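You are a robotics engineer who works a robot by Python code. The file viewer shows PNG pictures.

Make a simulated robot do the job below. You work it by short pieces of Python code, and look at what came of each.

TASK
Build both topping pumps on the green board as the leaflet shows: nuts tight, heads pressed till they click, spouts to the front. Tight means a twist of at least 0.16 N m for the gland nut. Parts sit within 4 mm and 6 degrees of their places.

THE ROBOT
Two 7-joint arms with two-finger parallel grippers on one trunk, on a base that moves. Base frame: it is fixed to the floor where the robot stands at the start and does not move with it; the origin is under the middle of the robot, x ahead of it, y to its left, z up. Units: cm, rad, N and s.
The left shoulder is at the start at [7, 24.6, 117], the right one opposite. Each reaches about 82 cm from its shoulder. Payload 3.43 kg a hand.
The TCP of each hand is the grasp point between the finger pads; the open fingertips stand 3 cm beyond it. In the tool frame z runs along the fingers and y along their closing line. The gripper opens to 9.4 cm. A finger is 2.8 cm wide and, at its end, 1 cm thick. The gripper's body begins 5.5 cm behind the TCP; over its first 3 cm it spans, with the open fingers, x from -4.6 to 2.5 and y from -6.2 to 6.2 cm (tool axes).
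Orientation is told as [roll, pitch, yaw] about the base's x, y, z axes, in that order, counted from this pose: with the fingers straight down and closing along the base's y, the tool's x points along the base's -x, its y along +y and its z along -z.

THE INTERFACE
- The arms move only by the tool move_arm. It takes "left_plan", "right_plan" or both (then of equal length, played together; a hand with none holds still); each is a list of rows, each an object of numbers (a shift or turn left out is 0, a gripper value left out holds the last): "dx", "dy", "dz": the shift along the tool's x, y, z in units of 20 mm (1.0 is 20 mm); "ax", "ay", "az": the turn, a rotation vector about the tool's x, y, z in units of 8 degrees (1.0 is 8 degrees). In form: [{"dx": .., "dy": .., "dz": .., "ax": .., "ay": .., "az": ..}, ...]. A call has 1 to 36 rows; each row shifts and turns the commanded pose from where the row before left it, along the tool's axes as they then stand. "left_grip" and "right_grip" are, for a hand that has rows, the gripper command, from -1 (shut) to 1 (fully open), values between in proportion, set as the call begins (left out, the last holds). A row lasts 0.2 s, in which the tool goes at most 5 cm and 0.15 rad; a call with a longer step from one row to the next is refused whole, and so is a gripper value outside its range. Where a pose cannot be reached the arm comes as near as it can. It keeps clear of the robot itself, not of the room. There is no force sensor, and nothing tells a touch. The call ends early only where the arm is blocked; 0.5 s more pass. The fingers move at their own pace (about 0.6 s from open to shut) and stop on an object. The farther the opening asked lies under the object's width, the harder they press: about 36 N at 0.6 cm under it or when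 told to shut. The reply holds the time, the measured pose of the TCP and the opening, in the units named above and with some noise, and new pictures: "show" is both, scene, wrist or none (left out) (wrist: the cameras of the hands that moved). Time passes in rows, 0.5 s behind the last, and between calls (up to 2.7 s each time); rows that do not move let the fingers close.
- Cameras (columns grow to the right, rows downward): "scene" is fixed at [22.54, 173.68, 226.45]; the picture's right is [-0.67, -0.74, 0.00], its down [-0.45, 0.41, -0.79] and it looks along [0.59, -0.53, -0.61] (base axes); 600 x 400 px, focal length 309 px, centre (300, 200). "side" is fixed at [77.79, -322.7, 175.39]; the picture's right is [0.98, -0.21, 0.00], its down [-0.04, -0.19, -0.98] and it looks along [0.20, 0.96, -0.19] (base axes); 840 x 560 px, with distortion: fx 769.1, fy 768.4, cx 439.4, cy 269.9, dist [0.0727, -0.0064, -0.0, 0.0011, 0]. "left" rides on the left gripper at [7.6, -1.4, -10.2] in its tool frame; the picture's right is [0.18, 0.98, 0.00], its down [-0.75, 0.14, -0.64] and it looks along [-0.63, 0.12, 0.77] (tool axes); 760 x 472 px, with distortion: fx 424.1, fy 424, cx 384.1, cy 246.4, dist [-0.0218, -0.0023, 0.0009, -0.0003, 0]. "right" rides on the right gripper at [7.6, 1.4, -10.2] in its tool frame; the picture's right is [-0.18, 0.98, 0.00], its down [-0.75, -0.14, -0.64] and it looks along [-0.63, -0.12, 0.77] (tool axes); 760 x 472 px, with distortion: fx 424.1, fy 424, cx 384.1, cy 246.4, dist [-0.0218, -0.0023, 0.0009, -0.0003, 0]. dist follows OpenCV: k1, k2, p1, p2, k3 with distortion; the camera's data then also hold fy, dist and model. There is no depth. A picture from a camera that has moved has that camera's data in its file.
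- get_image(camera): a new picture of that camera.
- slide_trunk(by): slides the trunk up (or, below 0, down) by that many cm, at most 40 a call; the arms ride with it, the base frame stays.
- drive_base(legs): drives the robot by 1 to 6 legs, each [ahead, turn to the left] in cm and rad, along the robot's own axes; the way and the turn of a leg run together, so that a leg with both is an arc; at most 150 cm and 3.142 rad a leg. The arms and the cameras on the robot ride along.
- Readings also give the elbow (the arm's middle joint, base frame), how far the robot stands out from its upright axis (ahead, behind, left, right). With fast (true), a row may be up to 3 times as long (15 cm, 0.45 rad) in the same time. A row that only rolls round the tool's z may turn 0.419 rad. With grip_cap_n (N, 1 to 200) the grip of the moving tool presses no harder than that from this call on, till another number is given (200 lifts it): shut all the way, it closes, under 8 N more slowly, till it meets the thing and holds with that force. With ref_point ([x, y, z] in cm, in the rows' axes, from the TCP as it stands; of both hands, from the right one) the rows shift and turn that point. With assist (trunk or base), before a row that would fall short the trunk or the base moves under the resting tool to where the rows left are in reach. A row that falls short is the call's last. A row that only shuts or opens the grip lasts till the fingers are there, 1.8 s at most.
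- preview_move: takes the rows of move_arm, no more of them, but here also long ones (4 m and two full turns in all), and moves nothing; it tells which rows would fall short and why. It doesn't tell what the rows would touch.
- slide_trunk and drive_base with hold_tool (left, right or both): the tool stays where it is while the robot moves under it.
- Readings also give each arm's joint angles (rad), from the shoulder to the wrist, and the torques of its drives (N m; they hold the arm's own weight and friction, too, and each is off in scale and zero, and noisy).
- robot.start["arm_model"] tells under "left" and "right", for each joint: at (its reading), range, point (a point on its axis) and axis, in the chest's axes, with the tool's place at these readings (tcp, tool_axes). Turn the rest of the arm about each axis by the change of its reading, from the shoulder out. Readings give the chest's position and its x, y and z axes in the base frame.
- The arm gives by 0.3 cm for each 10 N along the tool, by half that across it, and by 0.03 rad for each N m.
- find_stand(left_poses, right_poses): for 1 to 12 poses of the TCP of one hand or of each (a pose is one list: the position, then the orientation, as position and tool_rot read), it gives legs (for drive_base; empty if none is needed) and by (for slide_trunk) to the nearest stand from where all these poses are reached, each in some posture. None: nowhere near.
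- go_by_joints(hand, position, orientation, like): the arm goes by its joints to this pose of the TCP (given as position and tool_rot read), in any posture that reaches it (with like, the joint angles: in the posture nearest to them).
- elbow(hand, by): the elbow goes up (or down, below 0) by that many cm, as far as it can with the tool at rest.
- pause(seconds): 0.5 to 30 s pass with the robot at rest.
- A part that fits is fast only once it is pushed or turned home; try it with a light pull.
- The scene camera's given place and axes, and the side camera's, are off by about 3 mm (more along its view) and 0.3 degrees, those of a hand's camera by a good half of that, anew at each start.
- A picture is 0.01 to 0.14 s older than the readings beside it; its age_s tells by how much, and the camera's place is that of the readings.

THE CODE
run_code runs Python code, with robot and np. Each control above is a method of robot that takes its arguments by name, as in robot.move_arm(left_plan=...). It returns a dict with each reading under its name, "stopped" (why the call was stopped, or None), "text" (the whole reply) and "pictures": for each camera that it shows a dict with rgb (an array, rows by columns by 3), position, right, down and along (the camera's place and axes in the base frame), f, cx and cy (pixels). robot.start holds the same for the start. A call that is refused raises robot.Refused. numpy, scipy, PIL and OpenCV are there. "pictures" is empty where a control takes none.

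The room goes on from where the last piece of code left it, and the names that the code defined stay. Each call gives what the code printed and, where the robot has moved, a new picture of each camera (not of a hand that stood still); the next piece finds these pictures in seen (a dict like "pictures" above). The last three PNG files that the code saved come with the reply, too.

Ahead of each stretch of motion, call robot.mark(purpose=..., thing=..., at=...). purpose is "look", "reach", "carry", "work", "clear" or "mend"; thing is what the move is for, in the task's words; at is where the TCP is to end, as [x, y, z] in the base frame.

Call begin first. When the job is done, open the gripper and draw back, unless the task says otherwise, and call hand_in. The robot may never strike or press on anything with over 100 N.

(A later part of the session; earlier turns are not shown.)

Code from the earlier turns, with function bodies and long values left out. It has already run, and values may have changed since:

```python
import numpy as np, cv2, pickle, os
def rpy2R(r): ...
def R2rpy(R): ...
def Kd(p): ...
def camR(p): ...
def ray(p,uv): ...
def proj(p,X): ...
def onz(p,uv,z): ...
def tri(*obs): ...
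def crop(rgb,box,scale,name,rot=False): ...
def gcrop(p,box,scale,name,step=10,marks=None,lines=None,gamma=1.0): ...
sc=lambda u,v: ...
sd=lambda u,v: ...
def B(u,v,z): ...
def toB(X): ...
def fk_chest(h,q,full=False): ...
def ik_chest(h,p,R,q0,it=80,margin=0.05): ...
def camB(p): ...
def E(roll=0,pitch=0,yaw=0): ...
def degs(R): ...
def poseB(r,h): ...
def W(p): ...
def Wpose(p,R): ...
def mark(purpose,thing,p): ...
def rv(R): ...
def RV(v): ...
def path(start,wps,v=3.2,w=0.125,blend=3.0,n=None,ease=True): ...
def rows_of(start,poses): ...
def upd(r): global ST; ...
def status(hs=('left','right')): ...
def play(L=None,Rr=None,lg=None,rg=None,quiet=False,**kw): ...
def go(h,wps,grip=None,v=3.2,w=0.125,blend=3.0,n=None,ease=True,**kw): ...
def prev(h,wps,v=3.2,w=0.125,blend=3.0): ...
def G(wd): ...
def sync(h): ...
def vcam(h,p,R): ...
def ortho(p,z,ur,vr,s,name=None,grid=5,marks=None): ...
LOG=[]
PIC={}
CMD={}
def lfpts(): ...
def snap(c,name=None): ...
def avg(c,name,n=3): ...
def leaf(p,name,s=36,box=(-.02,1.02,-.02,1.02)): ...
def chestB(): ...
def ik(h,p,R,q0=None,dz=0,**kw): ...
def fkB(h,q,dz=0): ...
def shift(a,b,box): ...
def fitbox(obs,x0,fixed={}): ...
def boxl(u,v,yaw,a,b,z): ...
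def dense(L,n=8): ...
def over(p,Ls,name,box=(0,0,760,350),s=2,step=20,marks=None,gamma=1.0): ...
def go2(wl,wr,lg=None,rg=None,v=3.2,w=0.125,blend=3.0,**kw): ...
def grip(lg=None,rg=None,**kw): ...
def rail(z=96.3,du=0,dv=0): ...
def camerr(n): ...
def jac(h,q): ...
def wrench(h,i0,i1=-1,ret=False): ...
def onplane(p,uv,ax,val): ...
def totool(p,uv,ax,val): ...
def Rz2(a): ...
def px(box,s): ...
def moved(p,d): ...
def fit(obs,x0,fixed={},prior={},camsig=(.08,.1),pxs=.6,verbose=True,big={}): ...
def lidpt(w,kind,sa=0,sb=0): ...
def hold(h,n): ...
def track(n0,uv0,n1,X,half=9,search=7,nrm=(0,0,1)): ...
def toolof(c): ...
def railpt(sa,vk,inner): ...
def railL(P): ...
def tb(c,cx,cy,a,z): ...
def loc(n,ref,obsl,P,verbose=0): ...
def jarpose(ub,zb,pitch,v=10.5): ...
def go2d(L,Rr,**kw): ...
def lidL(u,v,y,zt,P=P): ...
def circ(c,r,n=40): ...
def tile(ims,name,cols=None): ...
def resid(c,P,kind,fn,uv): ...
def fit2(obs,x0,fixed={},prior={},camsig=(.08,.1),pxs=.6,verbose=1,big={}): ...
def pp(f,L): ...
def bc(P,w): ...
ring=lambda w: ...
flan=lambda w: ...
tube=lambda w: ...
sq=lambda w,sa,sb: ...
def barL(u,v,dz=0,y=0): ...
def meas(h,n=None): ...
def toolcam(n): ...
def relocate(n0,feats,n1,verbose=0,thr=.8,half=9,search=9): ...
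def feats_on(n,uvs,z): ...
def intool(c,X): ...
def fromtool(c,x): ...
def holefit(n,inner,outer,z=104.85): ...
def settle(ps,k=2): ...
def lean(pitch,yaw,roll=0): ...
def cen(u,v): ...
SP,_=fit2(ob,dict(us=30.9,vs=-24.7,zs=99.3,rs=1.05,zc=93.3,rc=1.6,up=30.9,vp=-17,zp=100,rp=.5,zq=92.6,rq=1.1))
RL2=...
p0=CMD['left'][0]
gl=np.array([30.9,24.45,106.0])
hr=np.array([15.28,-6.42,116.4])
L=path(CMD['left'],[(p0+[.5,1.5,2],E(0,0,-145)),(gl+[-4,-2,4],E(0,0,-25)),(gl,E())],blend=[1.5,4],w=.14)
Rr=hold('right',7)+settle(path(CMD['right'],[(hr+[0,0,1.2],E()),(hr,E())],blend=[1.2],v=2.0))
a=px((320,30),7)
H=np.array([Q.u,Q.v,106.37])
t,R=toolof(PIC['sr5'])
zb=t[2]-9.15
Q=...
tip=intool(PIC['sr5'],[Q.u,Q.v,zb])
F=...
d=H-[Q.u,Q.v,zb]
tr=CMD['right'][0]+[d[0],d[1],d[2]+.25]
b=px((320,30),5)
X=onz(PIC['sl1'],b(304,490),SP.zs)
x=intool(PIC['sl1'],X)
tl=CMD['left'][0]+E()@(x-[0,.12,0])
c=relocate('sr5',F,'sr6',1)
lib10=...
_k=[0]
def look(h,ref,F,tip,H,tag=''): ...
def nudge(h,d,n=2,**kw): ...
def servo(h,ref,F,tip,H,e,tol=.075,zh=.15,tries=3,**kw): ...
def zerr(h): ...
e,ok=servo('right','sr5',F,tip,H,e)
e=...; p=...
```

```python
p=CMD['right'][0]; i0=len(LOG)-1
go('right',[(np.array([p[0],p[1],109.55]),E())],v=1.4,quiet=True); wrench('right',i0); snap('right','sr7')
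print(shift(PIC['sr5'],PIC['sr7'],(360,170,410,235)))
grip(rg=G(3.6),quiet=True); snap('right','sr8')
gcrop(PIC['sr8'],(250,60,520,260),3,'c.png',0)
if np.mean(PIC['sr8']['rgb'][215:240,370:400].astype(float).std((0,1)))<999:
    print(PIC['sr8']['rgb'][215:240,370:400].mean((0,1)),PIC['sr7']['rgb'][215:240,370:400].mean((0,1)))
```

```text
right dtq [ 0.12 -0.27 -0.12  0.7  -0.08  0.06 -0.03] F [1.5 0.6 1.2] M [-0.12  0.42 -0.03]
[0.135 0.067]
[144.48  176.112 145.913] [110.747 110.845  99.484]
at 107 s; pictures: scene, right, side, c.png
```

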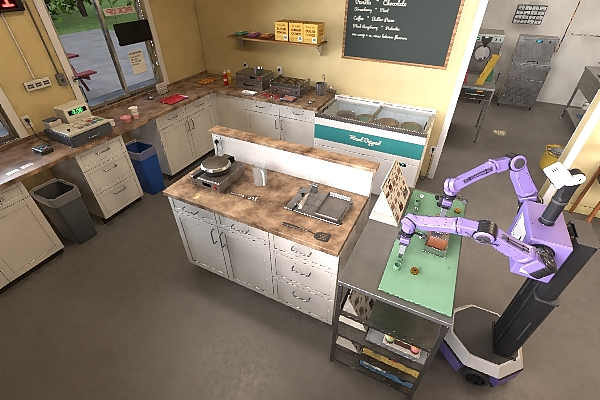

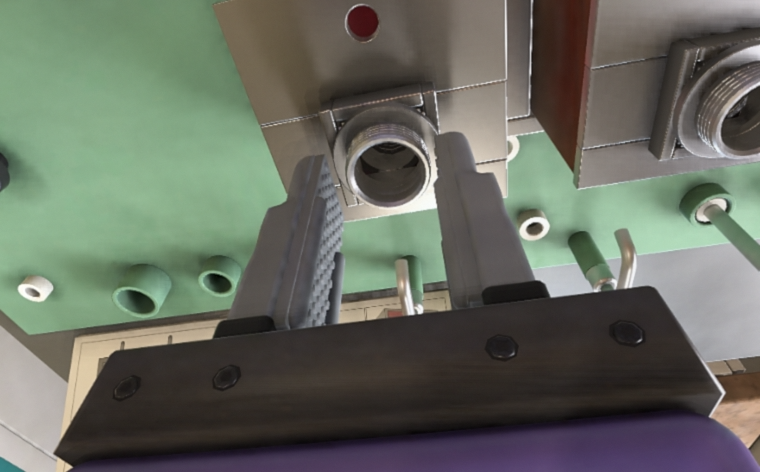

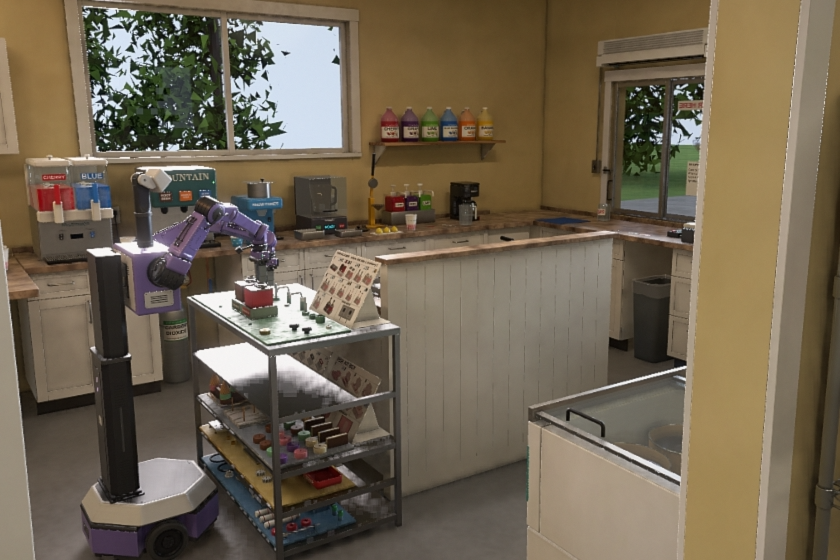

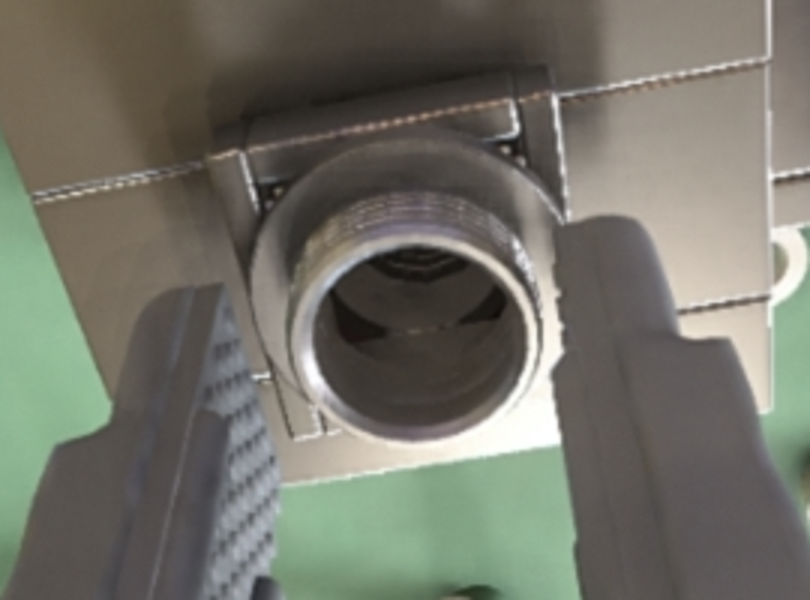

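```python
print(onplane(PIC['sr8'],np.array([389,153.]),0,15.35+1.1), onplane(PIC['sr8'],np.array([388,207.]),0,15.35+1.5))
p0=CMD['left'][0]; p1=CMD['right'][0]
gr=np.array([SP.up-.03,SP.vp-.08,106.0]);hl=np.array([15.05,6.2,116.2])
Rr=path(CMD['right'],[(p1+[1,-1,1.5],E()),(gr+[-4,1,4],E()),(gr,E())],blend=[1.5,4],v=2.4)
L=settle(path(CMD['left'],[(p0+[0,0,5],E()),(np.array([21,17,117]),E()),(hl+[0,0,1.2],E()),(hl,E())],blend=[2.5,4,1.2],v=2.4))
print(len(L),len(Rr))
print(robot.preview_move(left_plan=rows_of(CMD['left'],L))['text'],robot.preview_move(right_plan=rows_of(CMD['right'],Rr))['text'])
mark("carry","spring of the chocolate pump",hl)
play(L,Rr,rg=G(3.2))
snap('left','sl3');snap('right','pr1'); meas('left','sl3');meas('right','pr1')
t,R=toolof(PIC['sl3'])
over(PIC['sl3'],barL(15.2,6.25,1.85)+[circ(t+R@[0,.12,9.0],1.1)],'a.png',box=(320,30,450,170),s=7,step=10,gamma=.8)
over(PIC['pr1'],[circ((SP.up,SP.vp,SP.zp),SP.rp),circ((SP.up,SP.vp,SP.zq),SP.rq)],'b.png',box=(320,30,450,170),s=5,step=10)
```

```text
[ 16.45   -6.467 102.533] [ 16.85   -6.62  106.144]
19 12
every row is in reach every row is in reach
left p [ 15.12   6.36 116.22] rpy [ 0.2 -0.2 -0.1] w 2.22 err [0.07 0.16 0.02] [ 0.2 -0.2 -0.1] 
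   q [2.74, -0.098, 0.471, 1.471, 0.333, -1.508, 0.927] tq [13.44, 4.56, 0.96, -7.8, -0.13, 0.1, -0.02]
right p [ 31.21 -17.36 106.11] rpy [-0.1 -0.1 -0.1] w 3.24 err [ 0.19 -0.17  0.11] [-0.1 -0.1 -0.1] 
   q [2.124, 0.103, 0.443, 0.859, 0.04, -1.606, 0.757] tq [15.28, 1.31, 2.35, -7.88, 0.03, -0.01, 0.01]
left read [0.067 0.16  0.02 ] fk [0.058 0.109 0.047] cam [-0.081  0.165  0.1  ]
right read [ 0.188 -0.167  0.11 ] fk [ 0.148 -0.132  0.028] cam [ 0.138 -0.054 -0.024]
at 111 s; pictures: scene, right, left, side, a.png, b.png
```

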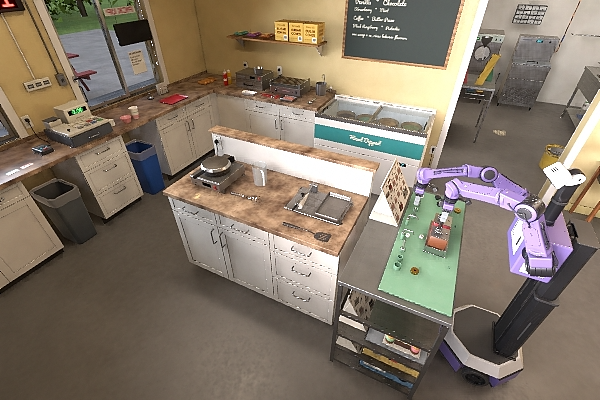

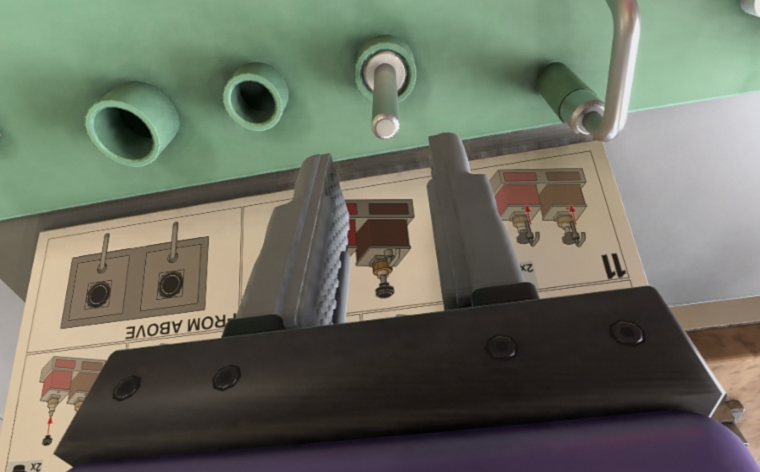

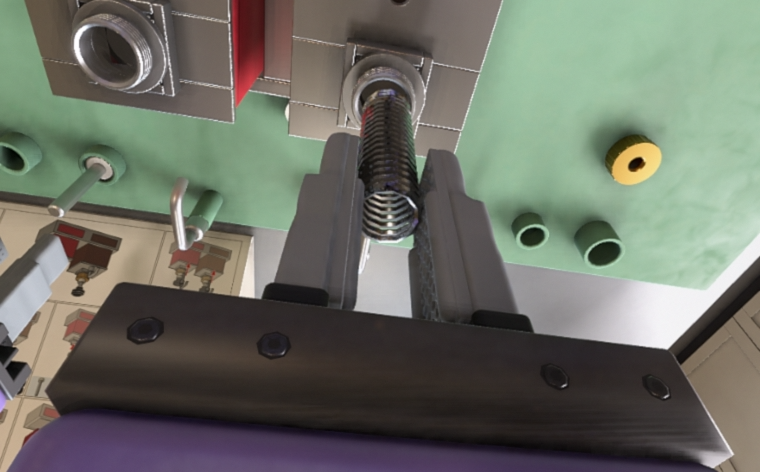

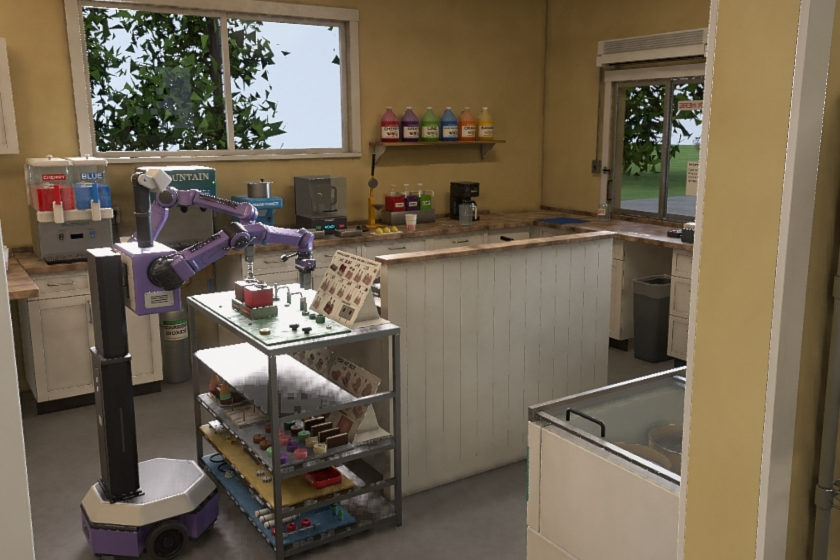

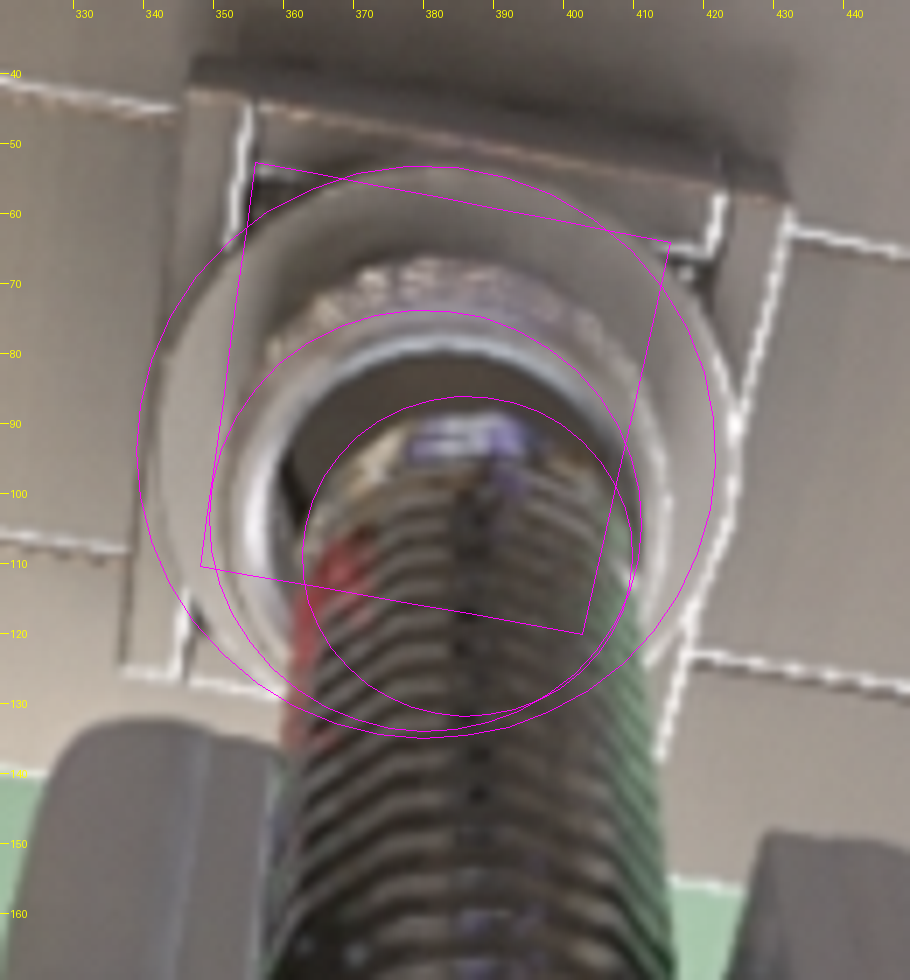

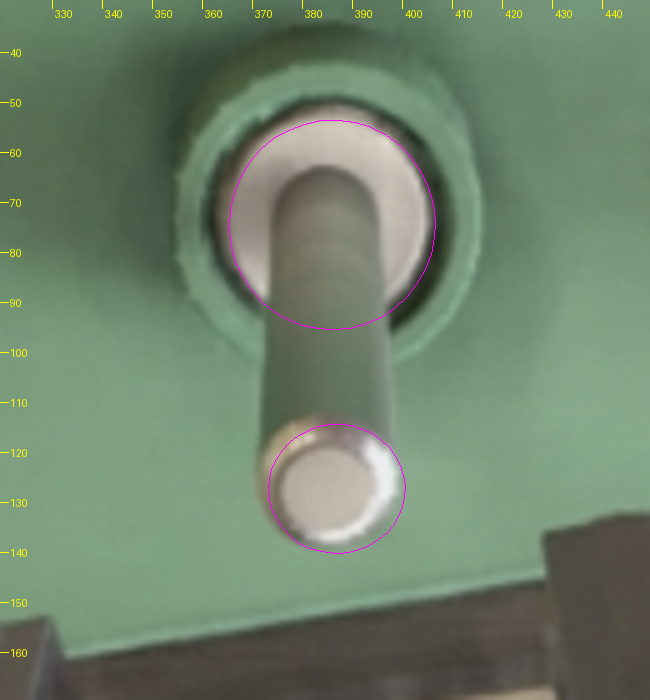

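```python
a=px((320,30),7)
Q,_=fit2([('sl3','circ',lambda P:((P.u,P.v,106.37),P.r),pp(a,[(272,520),(280,450),(325,390),(390,358),(450,350),(530,372),(595,430)])),('sl3','circ',lambda P:((P.u,P.v,105.24),2.07),pp(a,[(160,440),(185,310),(245,228),(700,300),(738,420),(725,540)]))],dict(u=15.3,v=6.4,r=1.25),camsig=None)
H=np.array([Q.u,Q.v,106.37])
t,R=toolof(PIC['sl3']); zb=t[2]-8.95
Q,_=fit2([('sl3','circ',lambda P:((P.u,P.v,zb),1.08),pp(a,[(330,500),(385,432),(470,412),(550,440),(615,510)])),('sl3','cyl',lambda P:((P.u,P.v,zb),1.08),pp(a,[(294,650),(643,650)]))],dict(u=15.2,v=6.4),camsig=None)
tip=intool(PIC['sl3'],[Q.u,Q.v,zb]); print(tip)
F=feats_on('sl3',[a(187,85),a(793,200),a(120,675),(169.5,5),(169,94)],104.85)+feats_on('sl3',[(293,38),(479,72.5),(290,100),(460,130),(289,136),(233,122),(230,22),(52,96)],103.85)
d=H-[Q.u,Q.v,zb]; print(d)
tl=CMD['left'][0]+[d[0],d[1],d[2]+.3]
b=px((320,30),5); X=onz(PIC['pr1'],b(327,484),SP.zp); x=intool(PIC['pr1'],X); print(X,x)
tr=CMD['right'][0]+E()@x; tr[2]=100.2
mark("carry","spring of the chocolate pump",[tl[0],tl[1],109.6])
play(path(CMD['left'],[(tl,E())],n=3),path(CMD['right'],[(tr,E())],n=6),quiet=True)
snap('right','pr2')
e,_=look('left','sl3',F,tip,H)
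e,ok=servo('left','sl3',F,tip,H,e)
if ok:
    i0=len(LOG)-1
    p=CMD['left'][0]
    play(path(CMD['left'],[(p+[-e[0]*.5,-e[1]*.5,-e[2]-.7],E())],n=4)); w=wrench('left',i0,ret=True)
    e,n=look('left','sl3',F,tip,H); print(zerr('left'),shift(PIC['sl3'],PIC[n],(365,120,415,235)))
    gcrop(PIC[n],(320,30,450,170),5,'a.png')
```

```text
u=15.09(0.02) v=6.37(0.01) r=1.18(0.02)
max res px [0.9 1.3]
u=15.08(0.02) v=6.52(0.02)
max res px [0.9 0.4]
[-0.077  0.133  8.951]
[ 0.013 -0.147 -0.98 ]
[ 30.984 -17.187  99.285] [0.186 0.052 6.691]
 t3 tip-target [ 0.02 -0.02  0.3 ]
left p [ 15.1    6.15 114.47] rpy [ 0.2 -0.2 -0.1] w 2.22 err [ 0.05  0.09 -0.05] [ 0.2 -0.2 -0.1] 
   q [2.726, -0.106, 0.468, 1.501, 0.312, -1.449, 0.908] tq [14.96, 4.42, 1.72, -7.47, -0.15, 0.13, -0.05]
left dtq [ 0.62 -0.08  0.49  0.58 -0.09  0.18  0.  ] F [2.6 0.2 0.7] M [0.02 0.74 0.  ]
 t4 tip-target [-0.05 -0.04 -0.77]
[ 0.026  0.072 -0.026] [-0.097 -0.015]
at 114 s; pictures: scene, right, left, side, a.png
```

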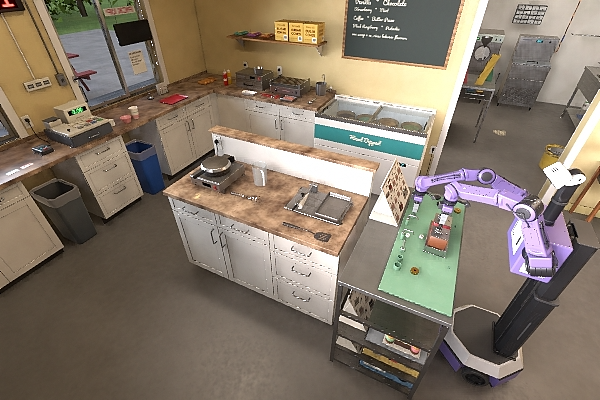

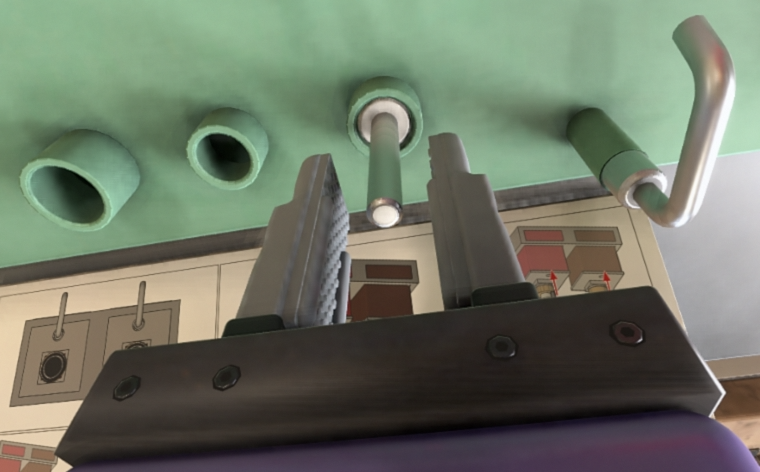

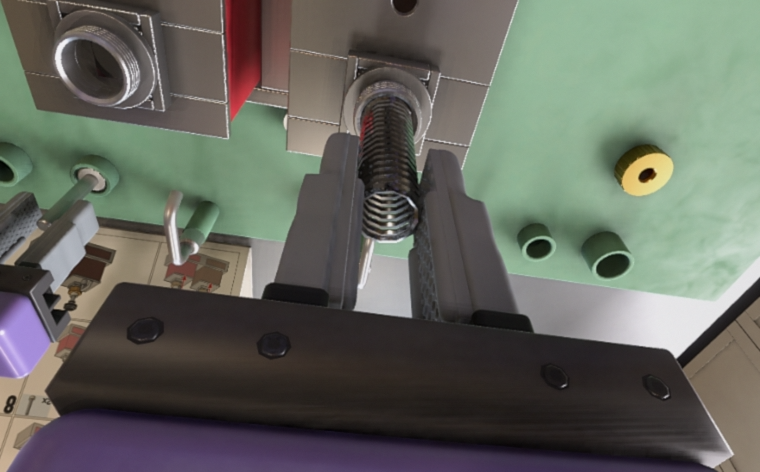

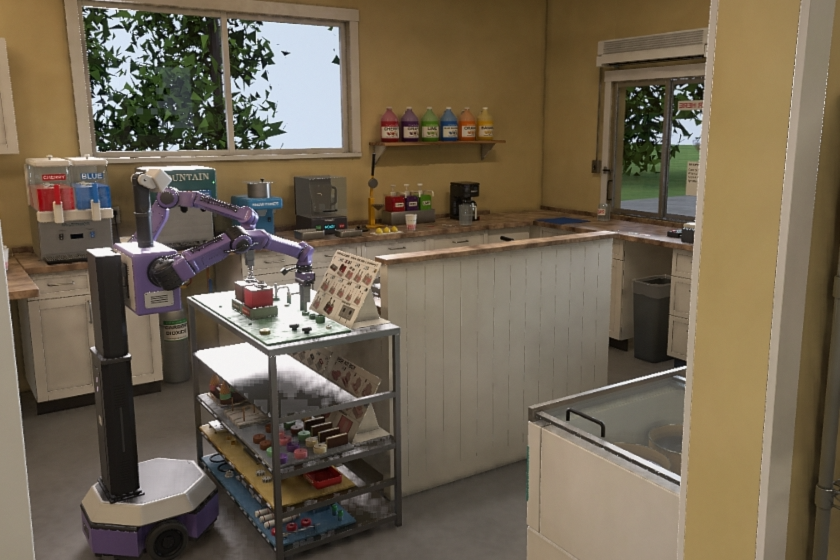

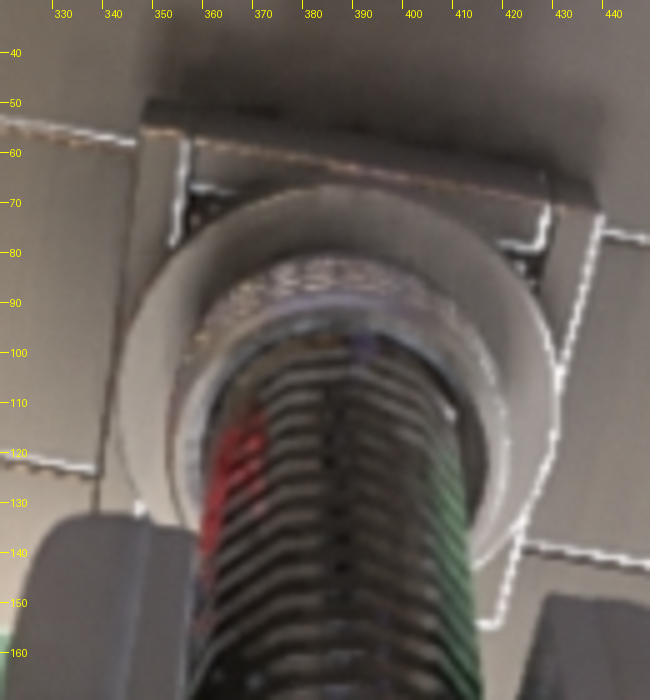

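```python
p=CMD['left'][0]; i0=len(LOG)-1
L=path(CMD['left'],[(np.array([p[0]+.05,p[1]+.02,109.65]),E())],v=1.4)
play(L,hold('right',len(L)),rg=-1,quiet=True); wrench('left',i0); snap('left','sl4'); snap('right','pr3')
print(shift(PIC['sl3'],PIC['sl4'],(365,170,415,235)),ST['right_gripper_width'])
grip(lg=G(3.6),quiet=True); snap('left','sl5')
gcrop(PIC['sl5'],(280,80,490,240),3,'c.png',10)
p0=CMD['left'][0]; p1=CMD['right'][0]
gl=np.array([30.8,16.75,106.0]);hr=np.array([15.22,-6.42,116.0])
L=path(CMD['left'],[(p0+[1,1,1.5],E()),(gl+[-4,-1,4],E()),(gl,E())],blend=[1.5,4],v=2.4)
Rr=settle(path(CMD['right'],[(p1+[0,0,5],E()),(np.array([22,-14,116.5]),E()),(hr+[0,0,1.2],E()),(hr,E())],blend=[2.5,4,1.2],v=2.2))
print(len(L),len(Rr))
print(robot.preview_move(left_plan=rows_of(CMD['left'],L))['text'],robot.preview_move(right_plan=rows_of(CMD['right'],Rr))['text'])
mark("carry","plunger of the strawberry pump",hr)
play(L,Rr,lg=G(3.2))
snap('left','pl1');snap('right','pr4'); meas('left','pl1');meas('right','pr4')
t,R=toolof(PIC['pr4'])
over(PIC['pr4'],barL(15.35,-6.4,1.85)+[circ(t+R@[0,0,z],1.12) for z in(7.6,8.8)],'a.png',box=(320,30,450,170),s=7,step=10,gamma=.8)
over(PIC['pl1'],[circ((30.9,16.8,SP.zp),SP.rp),circ((30.9,16.8,SP.zq),SP.rq)],'b.png',box=(320,30,450,170),s=5,step=10)
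```

```text
left dtq [-0.45 -0.03 -0.24  0.33  0.02 -0.08 -0.01] F [-0.1 -0.6  0.8] M [ 0.08 -0.11  0.01]
[-0.091 -0.018] 1.1
12 19
every row is in reach every row is in reach
left p [ 31.04  16.59 105.88] rpy [ 0.2 -0.3 -0.1] w 3.18 err [ 0.24 -0.16 -0.12] [ 0.2 -0.3 -0.1] 
   q [2.117, -0.051, 0.281, 0.792, 0.255, -1.6, 0.702] tq [21.34, 0.98, 1.59, -7.53, -0.09, 0.04, -0.07]
right p [ 15.24  -6.44 116.09] rpy [ 0.1  0.  -0.1] w 1.1 err [ 0.02 -0.02  0.09] [ 0.1 -0.  -0.1] 
   q [2.684, 0.096, 0.585, 1.529, 0.113, -1.527, 1.063] tq [9.8, 3.22, 2.35, -8.48, 0.01, 0.08, -0.01]
left read [ 0.243 -0.162 -0.12 ] fk [ 0.202 -0.118 -0.176] cam [ 0.221 -0.218 -0.152]
right read [ 0.018 -0.017  0.09 ] fk [ 0.002 -0.031  0.074] cam [ 0.097 -0.047  0.043]
at 120 s; pictures: scene, right, left, side, c.png, a.png, b.png
```

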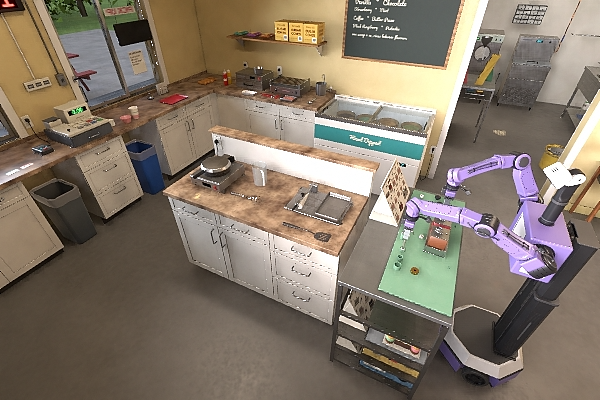

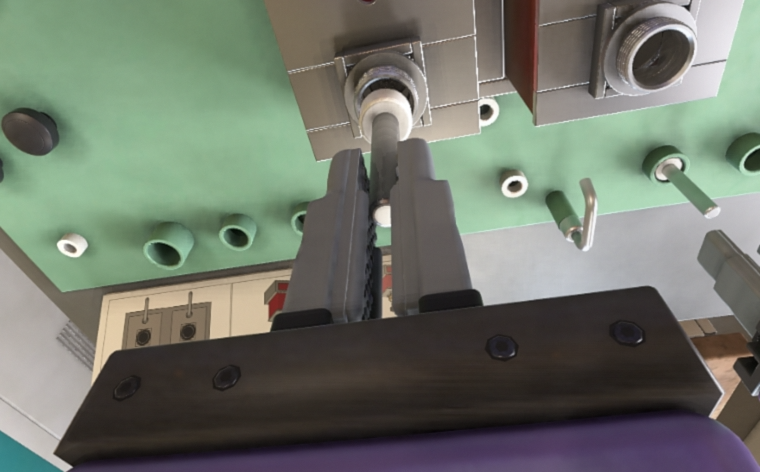

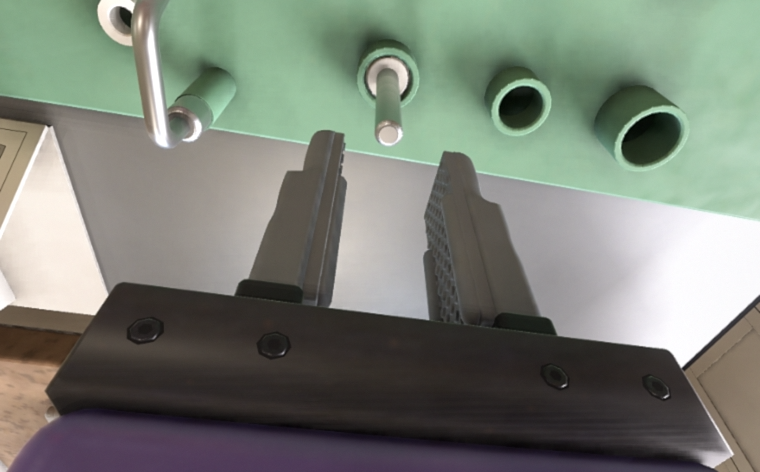

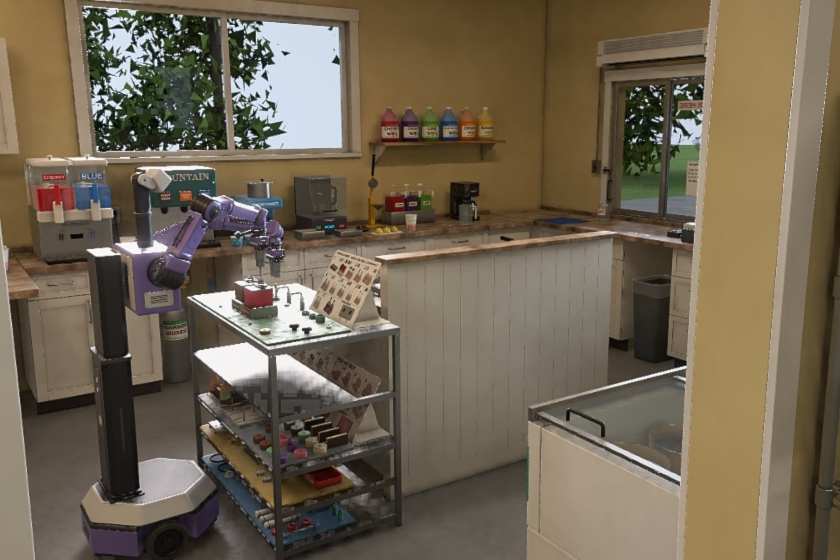

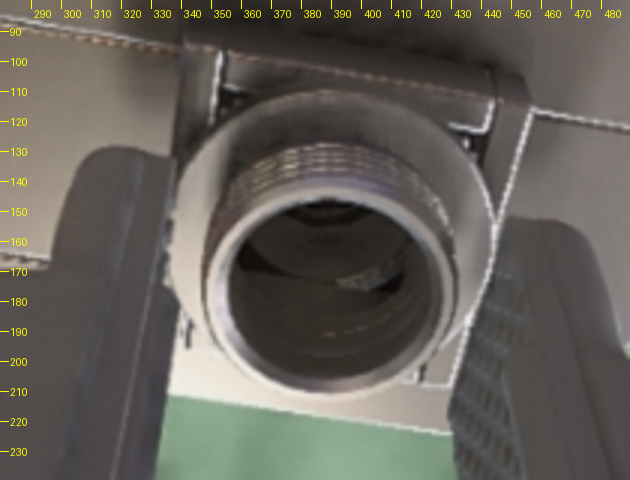

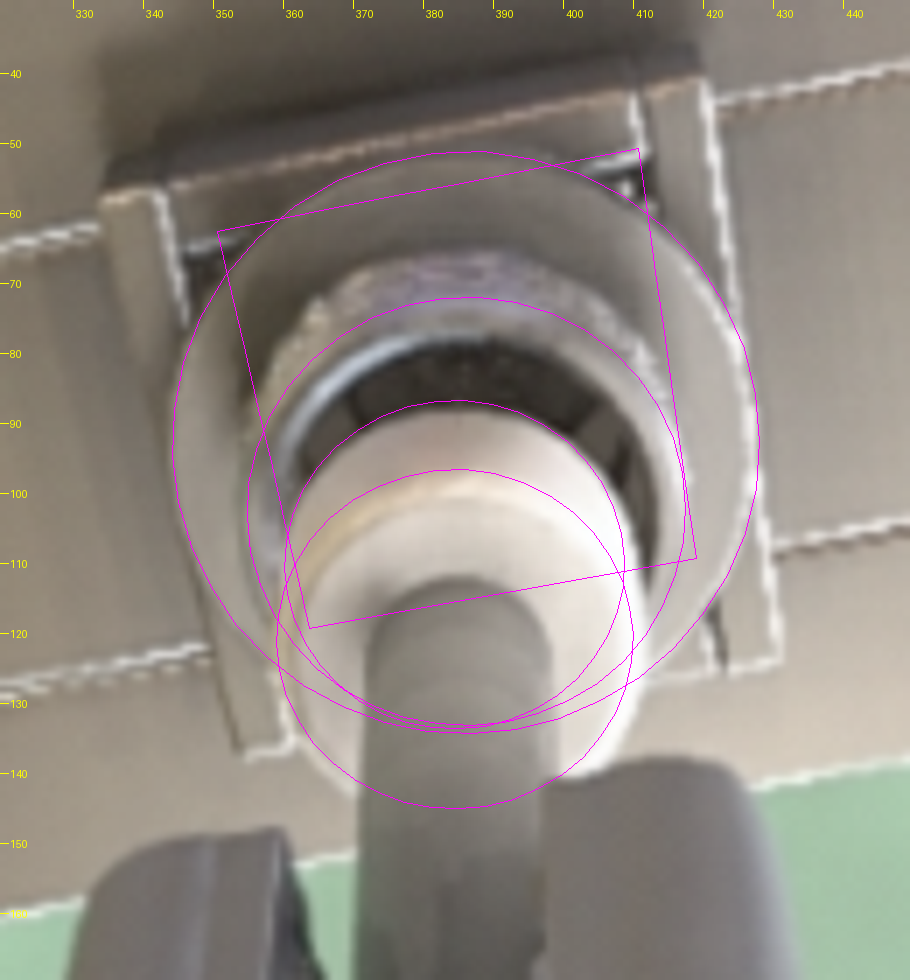

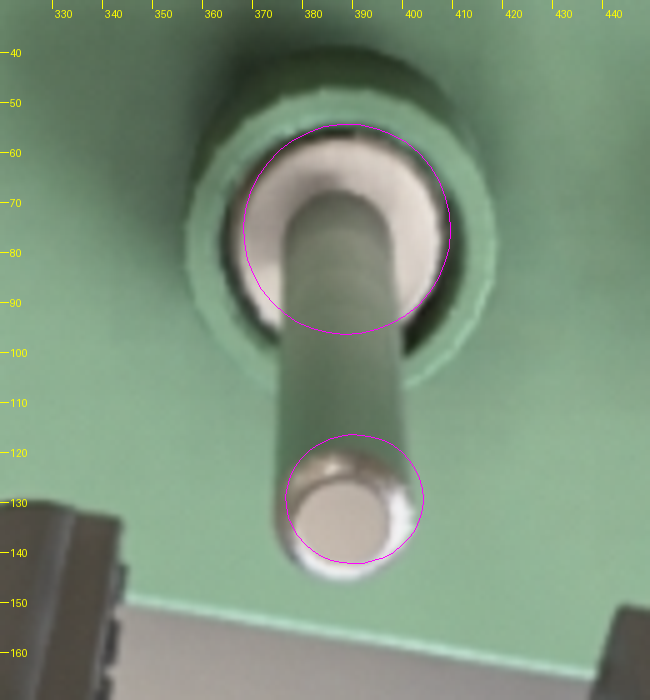

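```python
a=px((320,30),7)
Q,_=fit2([('pr4','circ',lambda P:((P.u,P.v,106.37),P.r),pp(a,[(285,480),(295,440),(330,390),(385,355),(455,337),(540,352),(620,420),(655,520)])),('pr4','circ',lambda P:((P.u,P.v,105.24),2.07),pp(a,[(172,440),(195,320),(255,232),(700,285),(752,420),(738,540)]))],dict(u=15.3,v=-6.4,r=1.25),camsig=None)
H=np.array([Q.u,Q.v,106.37])
t,R=toolof(PIC['pr4']); zb=t[2]-8.8
Q,_=fit2([('pr4','circ',lambda P:((P.u,P.v,zb+1.15),P.r),pp(a,[(278,650),(295,560),(370,490),(460,470),(560,500),(642,650),(622,750),(320,760)])),('pr4','circ',lambda P:((P.u,P.v,zb+.08),P.r),pp(a,[(310,490),(370,432),(460,408),(550,430),(615,495)]))],dict(u=15.2,v=-6.4,r=1.15),camsig=None)
tip=intool(PIC['pr4'],[Q.u,Q.v,zb]); print(tip)
F=feats_on('pr4',[a(100,200),a(708,80),a(783,662),(598,5),(589,97)],104.85)+feats_on('pr4',[(288,73),(474,35.5),(306,130),(478,100),(479,134),(535,126),(717,96)],103.85)
d=H-[Q.u,Q.v,zb]; print(d)
tr=CMD['right'][0]+[d[0],d[1],d[2]+.3]
b=px((320,30),5); X=onz(PIC['pl1'],b(343,516),SP.zp); x=intool(PIC['pl1'],X); print(X,x)
tl=CMD['left'][0]+E()@(x-[0,.12,0]); tl[2]=100.3
mark("carry","plunger of the strawberry pump",[tr[0],tr[1],111.5])
play(path(CMD['left'],[(tl,E())],n=6),path(CMD['right'],[(tr,E())],n=3),quiet=True)
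snap('left','pl2')
e,_=look('right','pr4',F,tip,H)
e,ok=servo('right','pr4',F,tip,H,e,tol=.06)
if ok:
    i0=len(LOG)-1
    p=CMD['right'][0]
    play(None,path(CMD['right'],[(p+[-e[0]*.5,-e[1]*.5,-e[2]-.6],E())],n=4)); w=wrench('right',i0,ret=True)
    e,n=look('right','pr4',F,tip,H); print(zerr('right'),shift(PIC['pr4'],PIC[n],(365,105,405,140)),shift(PIC['pr4'],PIC[n],(370,195,395,232)))
    gcrop(PIC[n],(320,30,450,170),5,'a.png')
```

```text
u=15.36(0.02) v=-6.43(0.01) r=1.26(0.02)
max res px [1.1 1.1]
u=15.41(0.02) v=-6.45(0.01) r=1.17(0.01)
max res px [1.2 0.1]
[-0.08   0.025  8.8  ]
[-0.053  0.026 -0.873]
[31.054 16.731 99.285] [-0.001  0.19   6.564]
 t5 tip-target [0.02 0.07 0.28]
 t6 tip-target [-0.07  0.02  0.3 ]
 t7 tip-target [-0.06 -0.01 -0.05]
right p [ 15.05  -6.58 114.71] rpy [ 0.1  0.1 -0.1] w 1.1 err [-0.19 -0.11  0.12] [ 0.1  0.1 -0.1] 
   q [2.674, 0.093, 0.578, 1.555, 0.091, -1.478, 1.051] tq [9.93, 2.78, 2.33, -8.14, -0.06, 0.1, -0.01]
right dtq [-0.01  0.09 -0.18  0.41 -0.14  0.13  0.  ] F [0.7 0.6 1.2] M [-0.13  0.38  0.  ]
 t8 tip-target [ 0.    0.01 -0.55]
[-0.111 -0.029  0.122] [ 0.174 -0.103] [ 0.03  -0.294]
at 124 s; pictures: scene, right, left, side, a.png
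```

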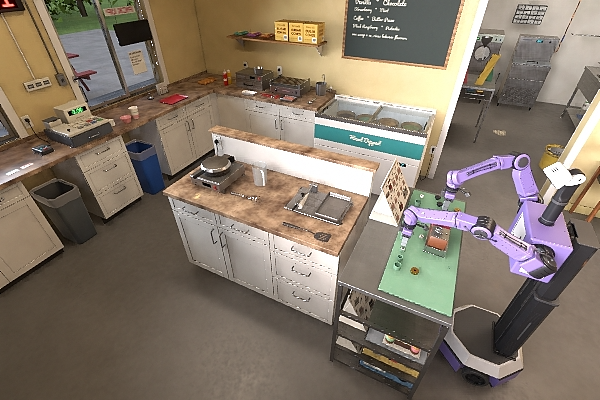

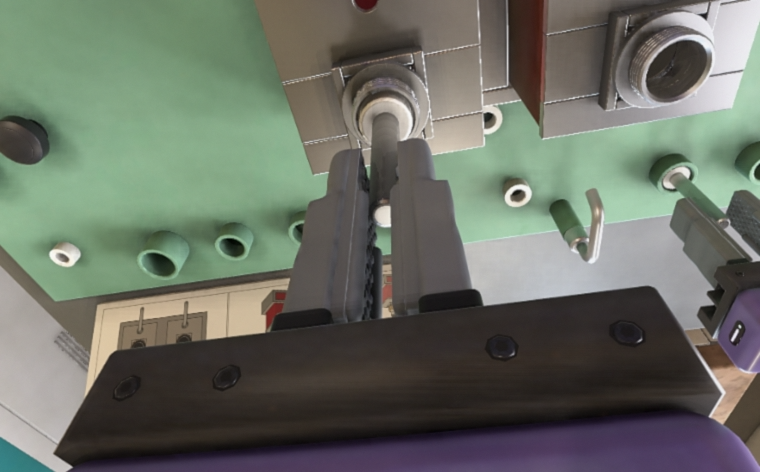

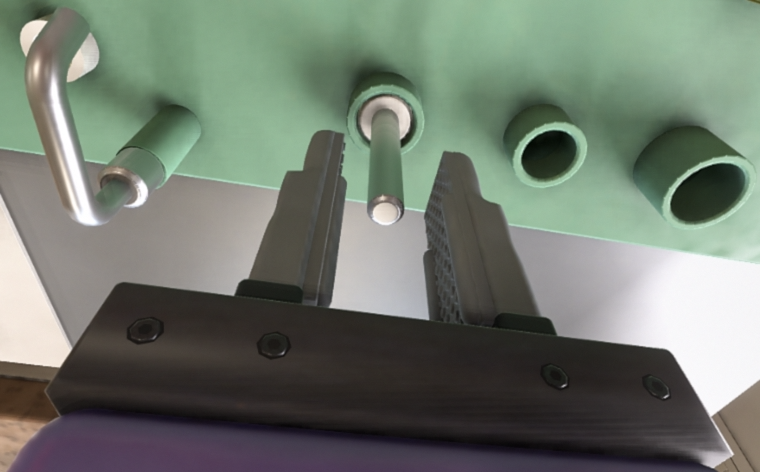

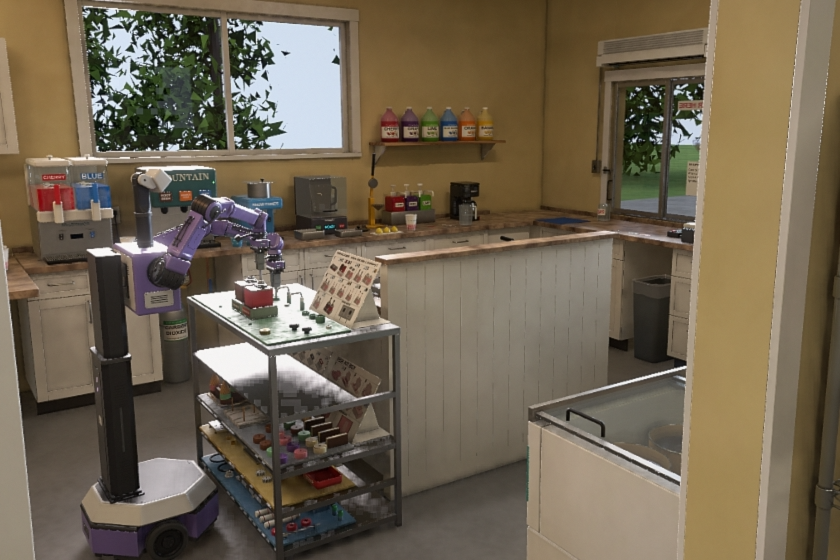

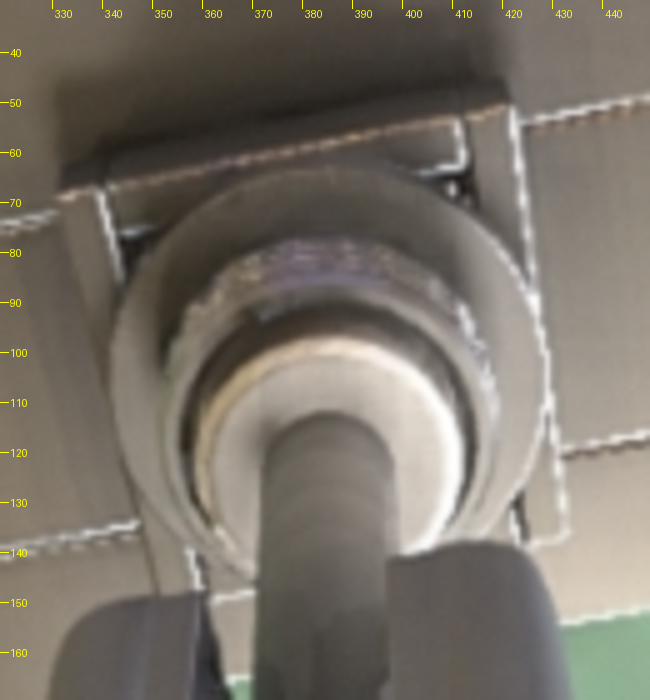

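```python
p=CMD['right'][0]; i0=len(LOG)-1
Rr=path(CMD['right'],[(np.array([p[0]+.03,p[1],111.45]),E())],v=.9)
play(hold('left',len(Rr)),Rr,lg=-1); wrench('right',i0); snap('right','pr5'); snap('left','pl3')
print(shift(PIC['pr4'],PIC['pr5'],(370,195,395,232)))
tile([gcrop(PIC['lr1'],(30,62,160,175),5,None),gcrop(PIC['ri1'],(40,100,120,170),8,None),gcrop(PIC['al1'],(10,0,120,80),6,None),gcrop(PIC['jl12'],(610,225,705,305),7,None)],'a.png',2)
```

```text
left p [ 30.92  16.8  100.21] rpy [ 0.1 -0.3 -0.1] w 1.11 err [ 0.12 -0.02 -0.09] [ 0.1 -0.3 -0.1] 
   q [2.051, -0.054, 0.253, 0.843, 0.202, -1.447, 0.641] tq [22.57, 1.2, 1.4, -7.3, -0.21, -0.03, -0.06]
right p [ 15.2   -6.51 111.85] rpy [ 0.1  0.1 -0.1] w 1.1 err [-0.07 -0.04  0.4 ] [ 0.1  0.1 -0.1] 
   q [2.642, 0.084, 0.56, 1.597, 0.045, -1.386, 1.021] tq [8.3, 2.07, 1.3, -5.34, -0.21, 0.11, -0.02]
right dtq [-1.63 -0.71 -1.03  2.8  -0.15  0.01 -0.01] F [3.4 2.3 6.6] M [-0.34  0.79 -0.  ]
[-0.019  0.111]
at 126 s; pictures: scene, right, left, side, a.png
```

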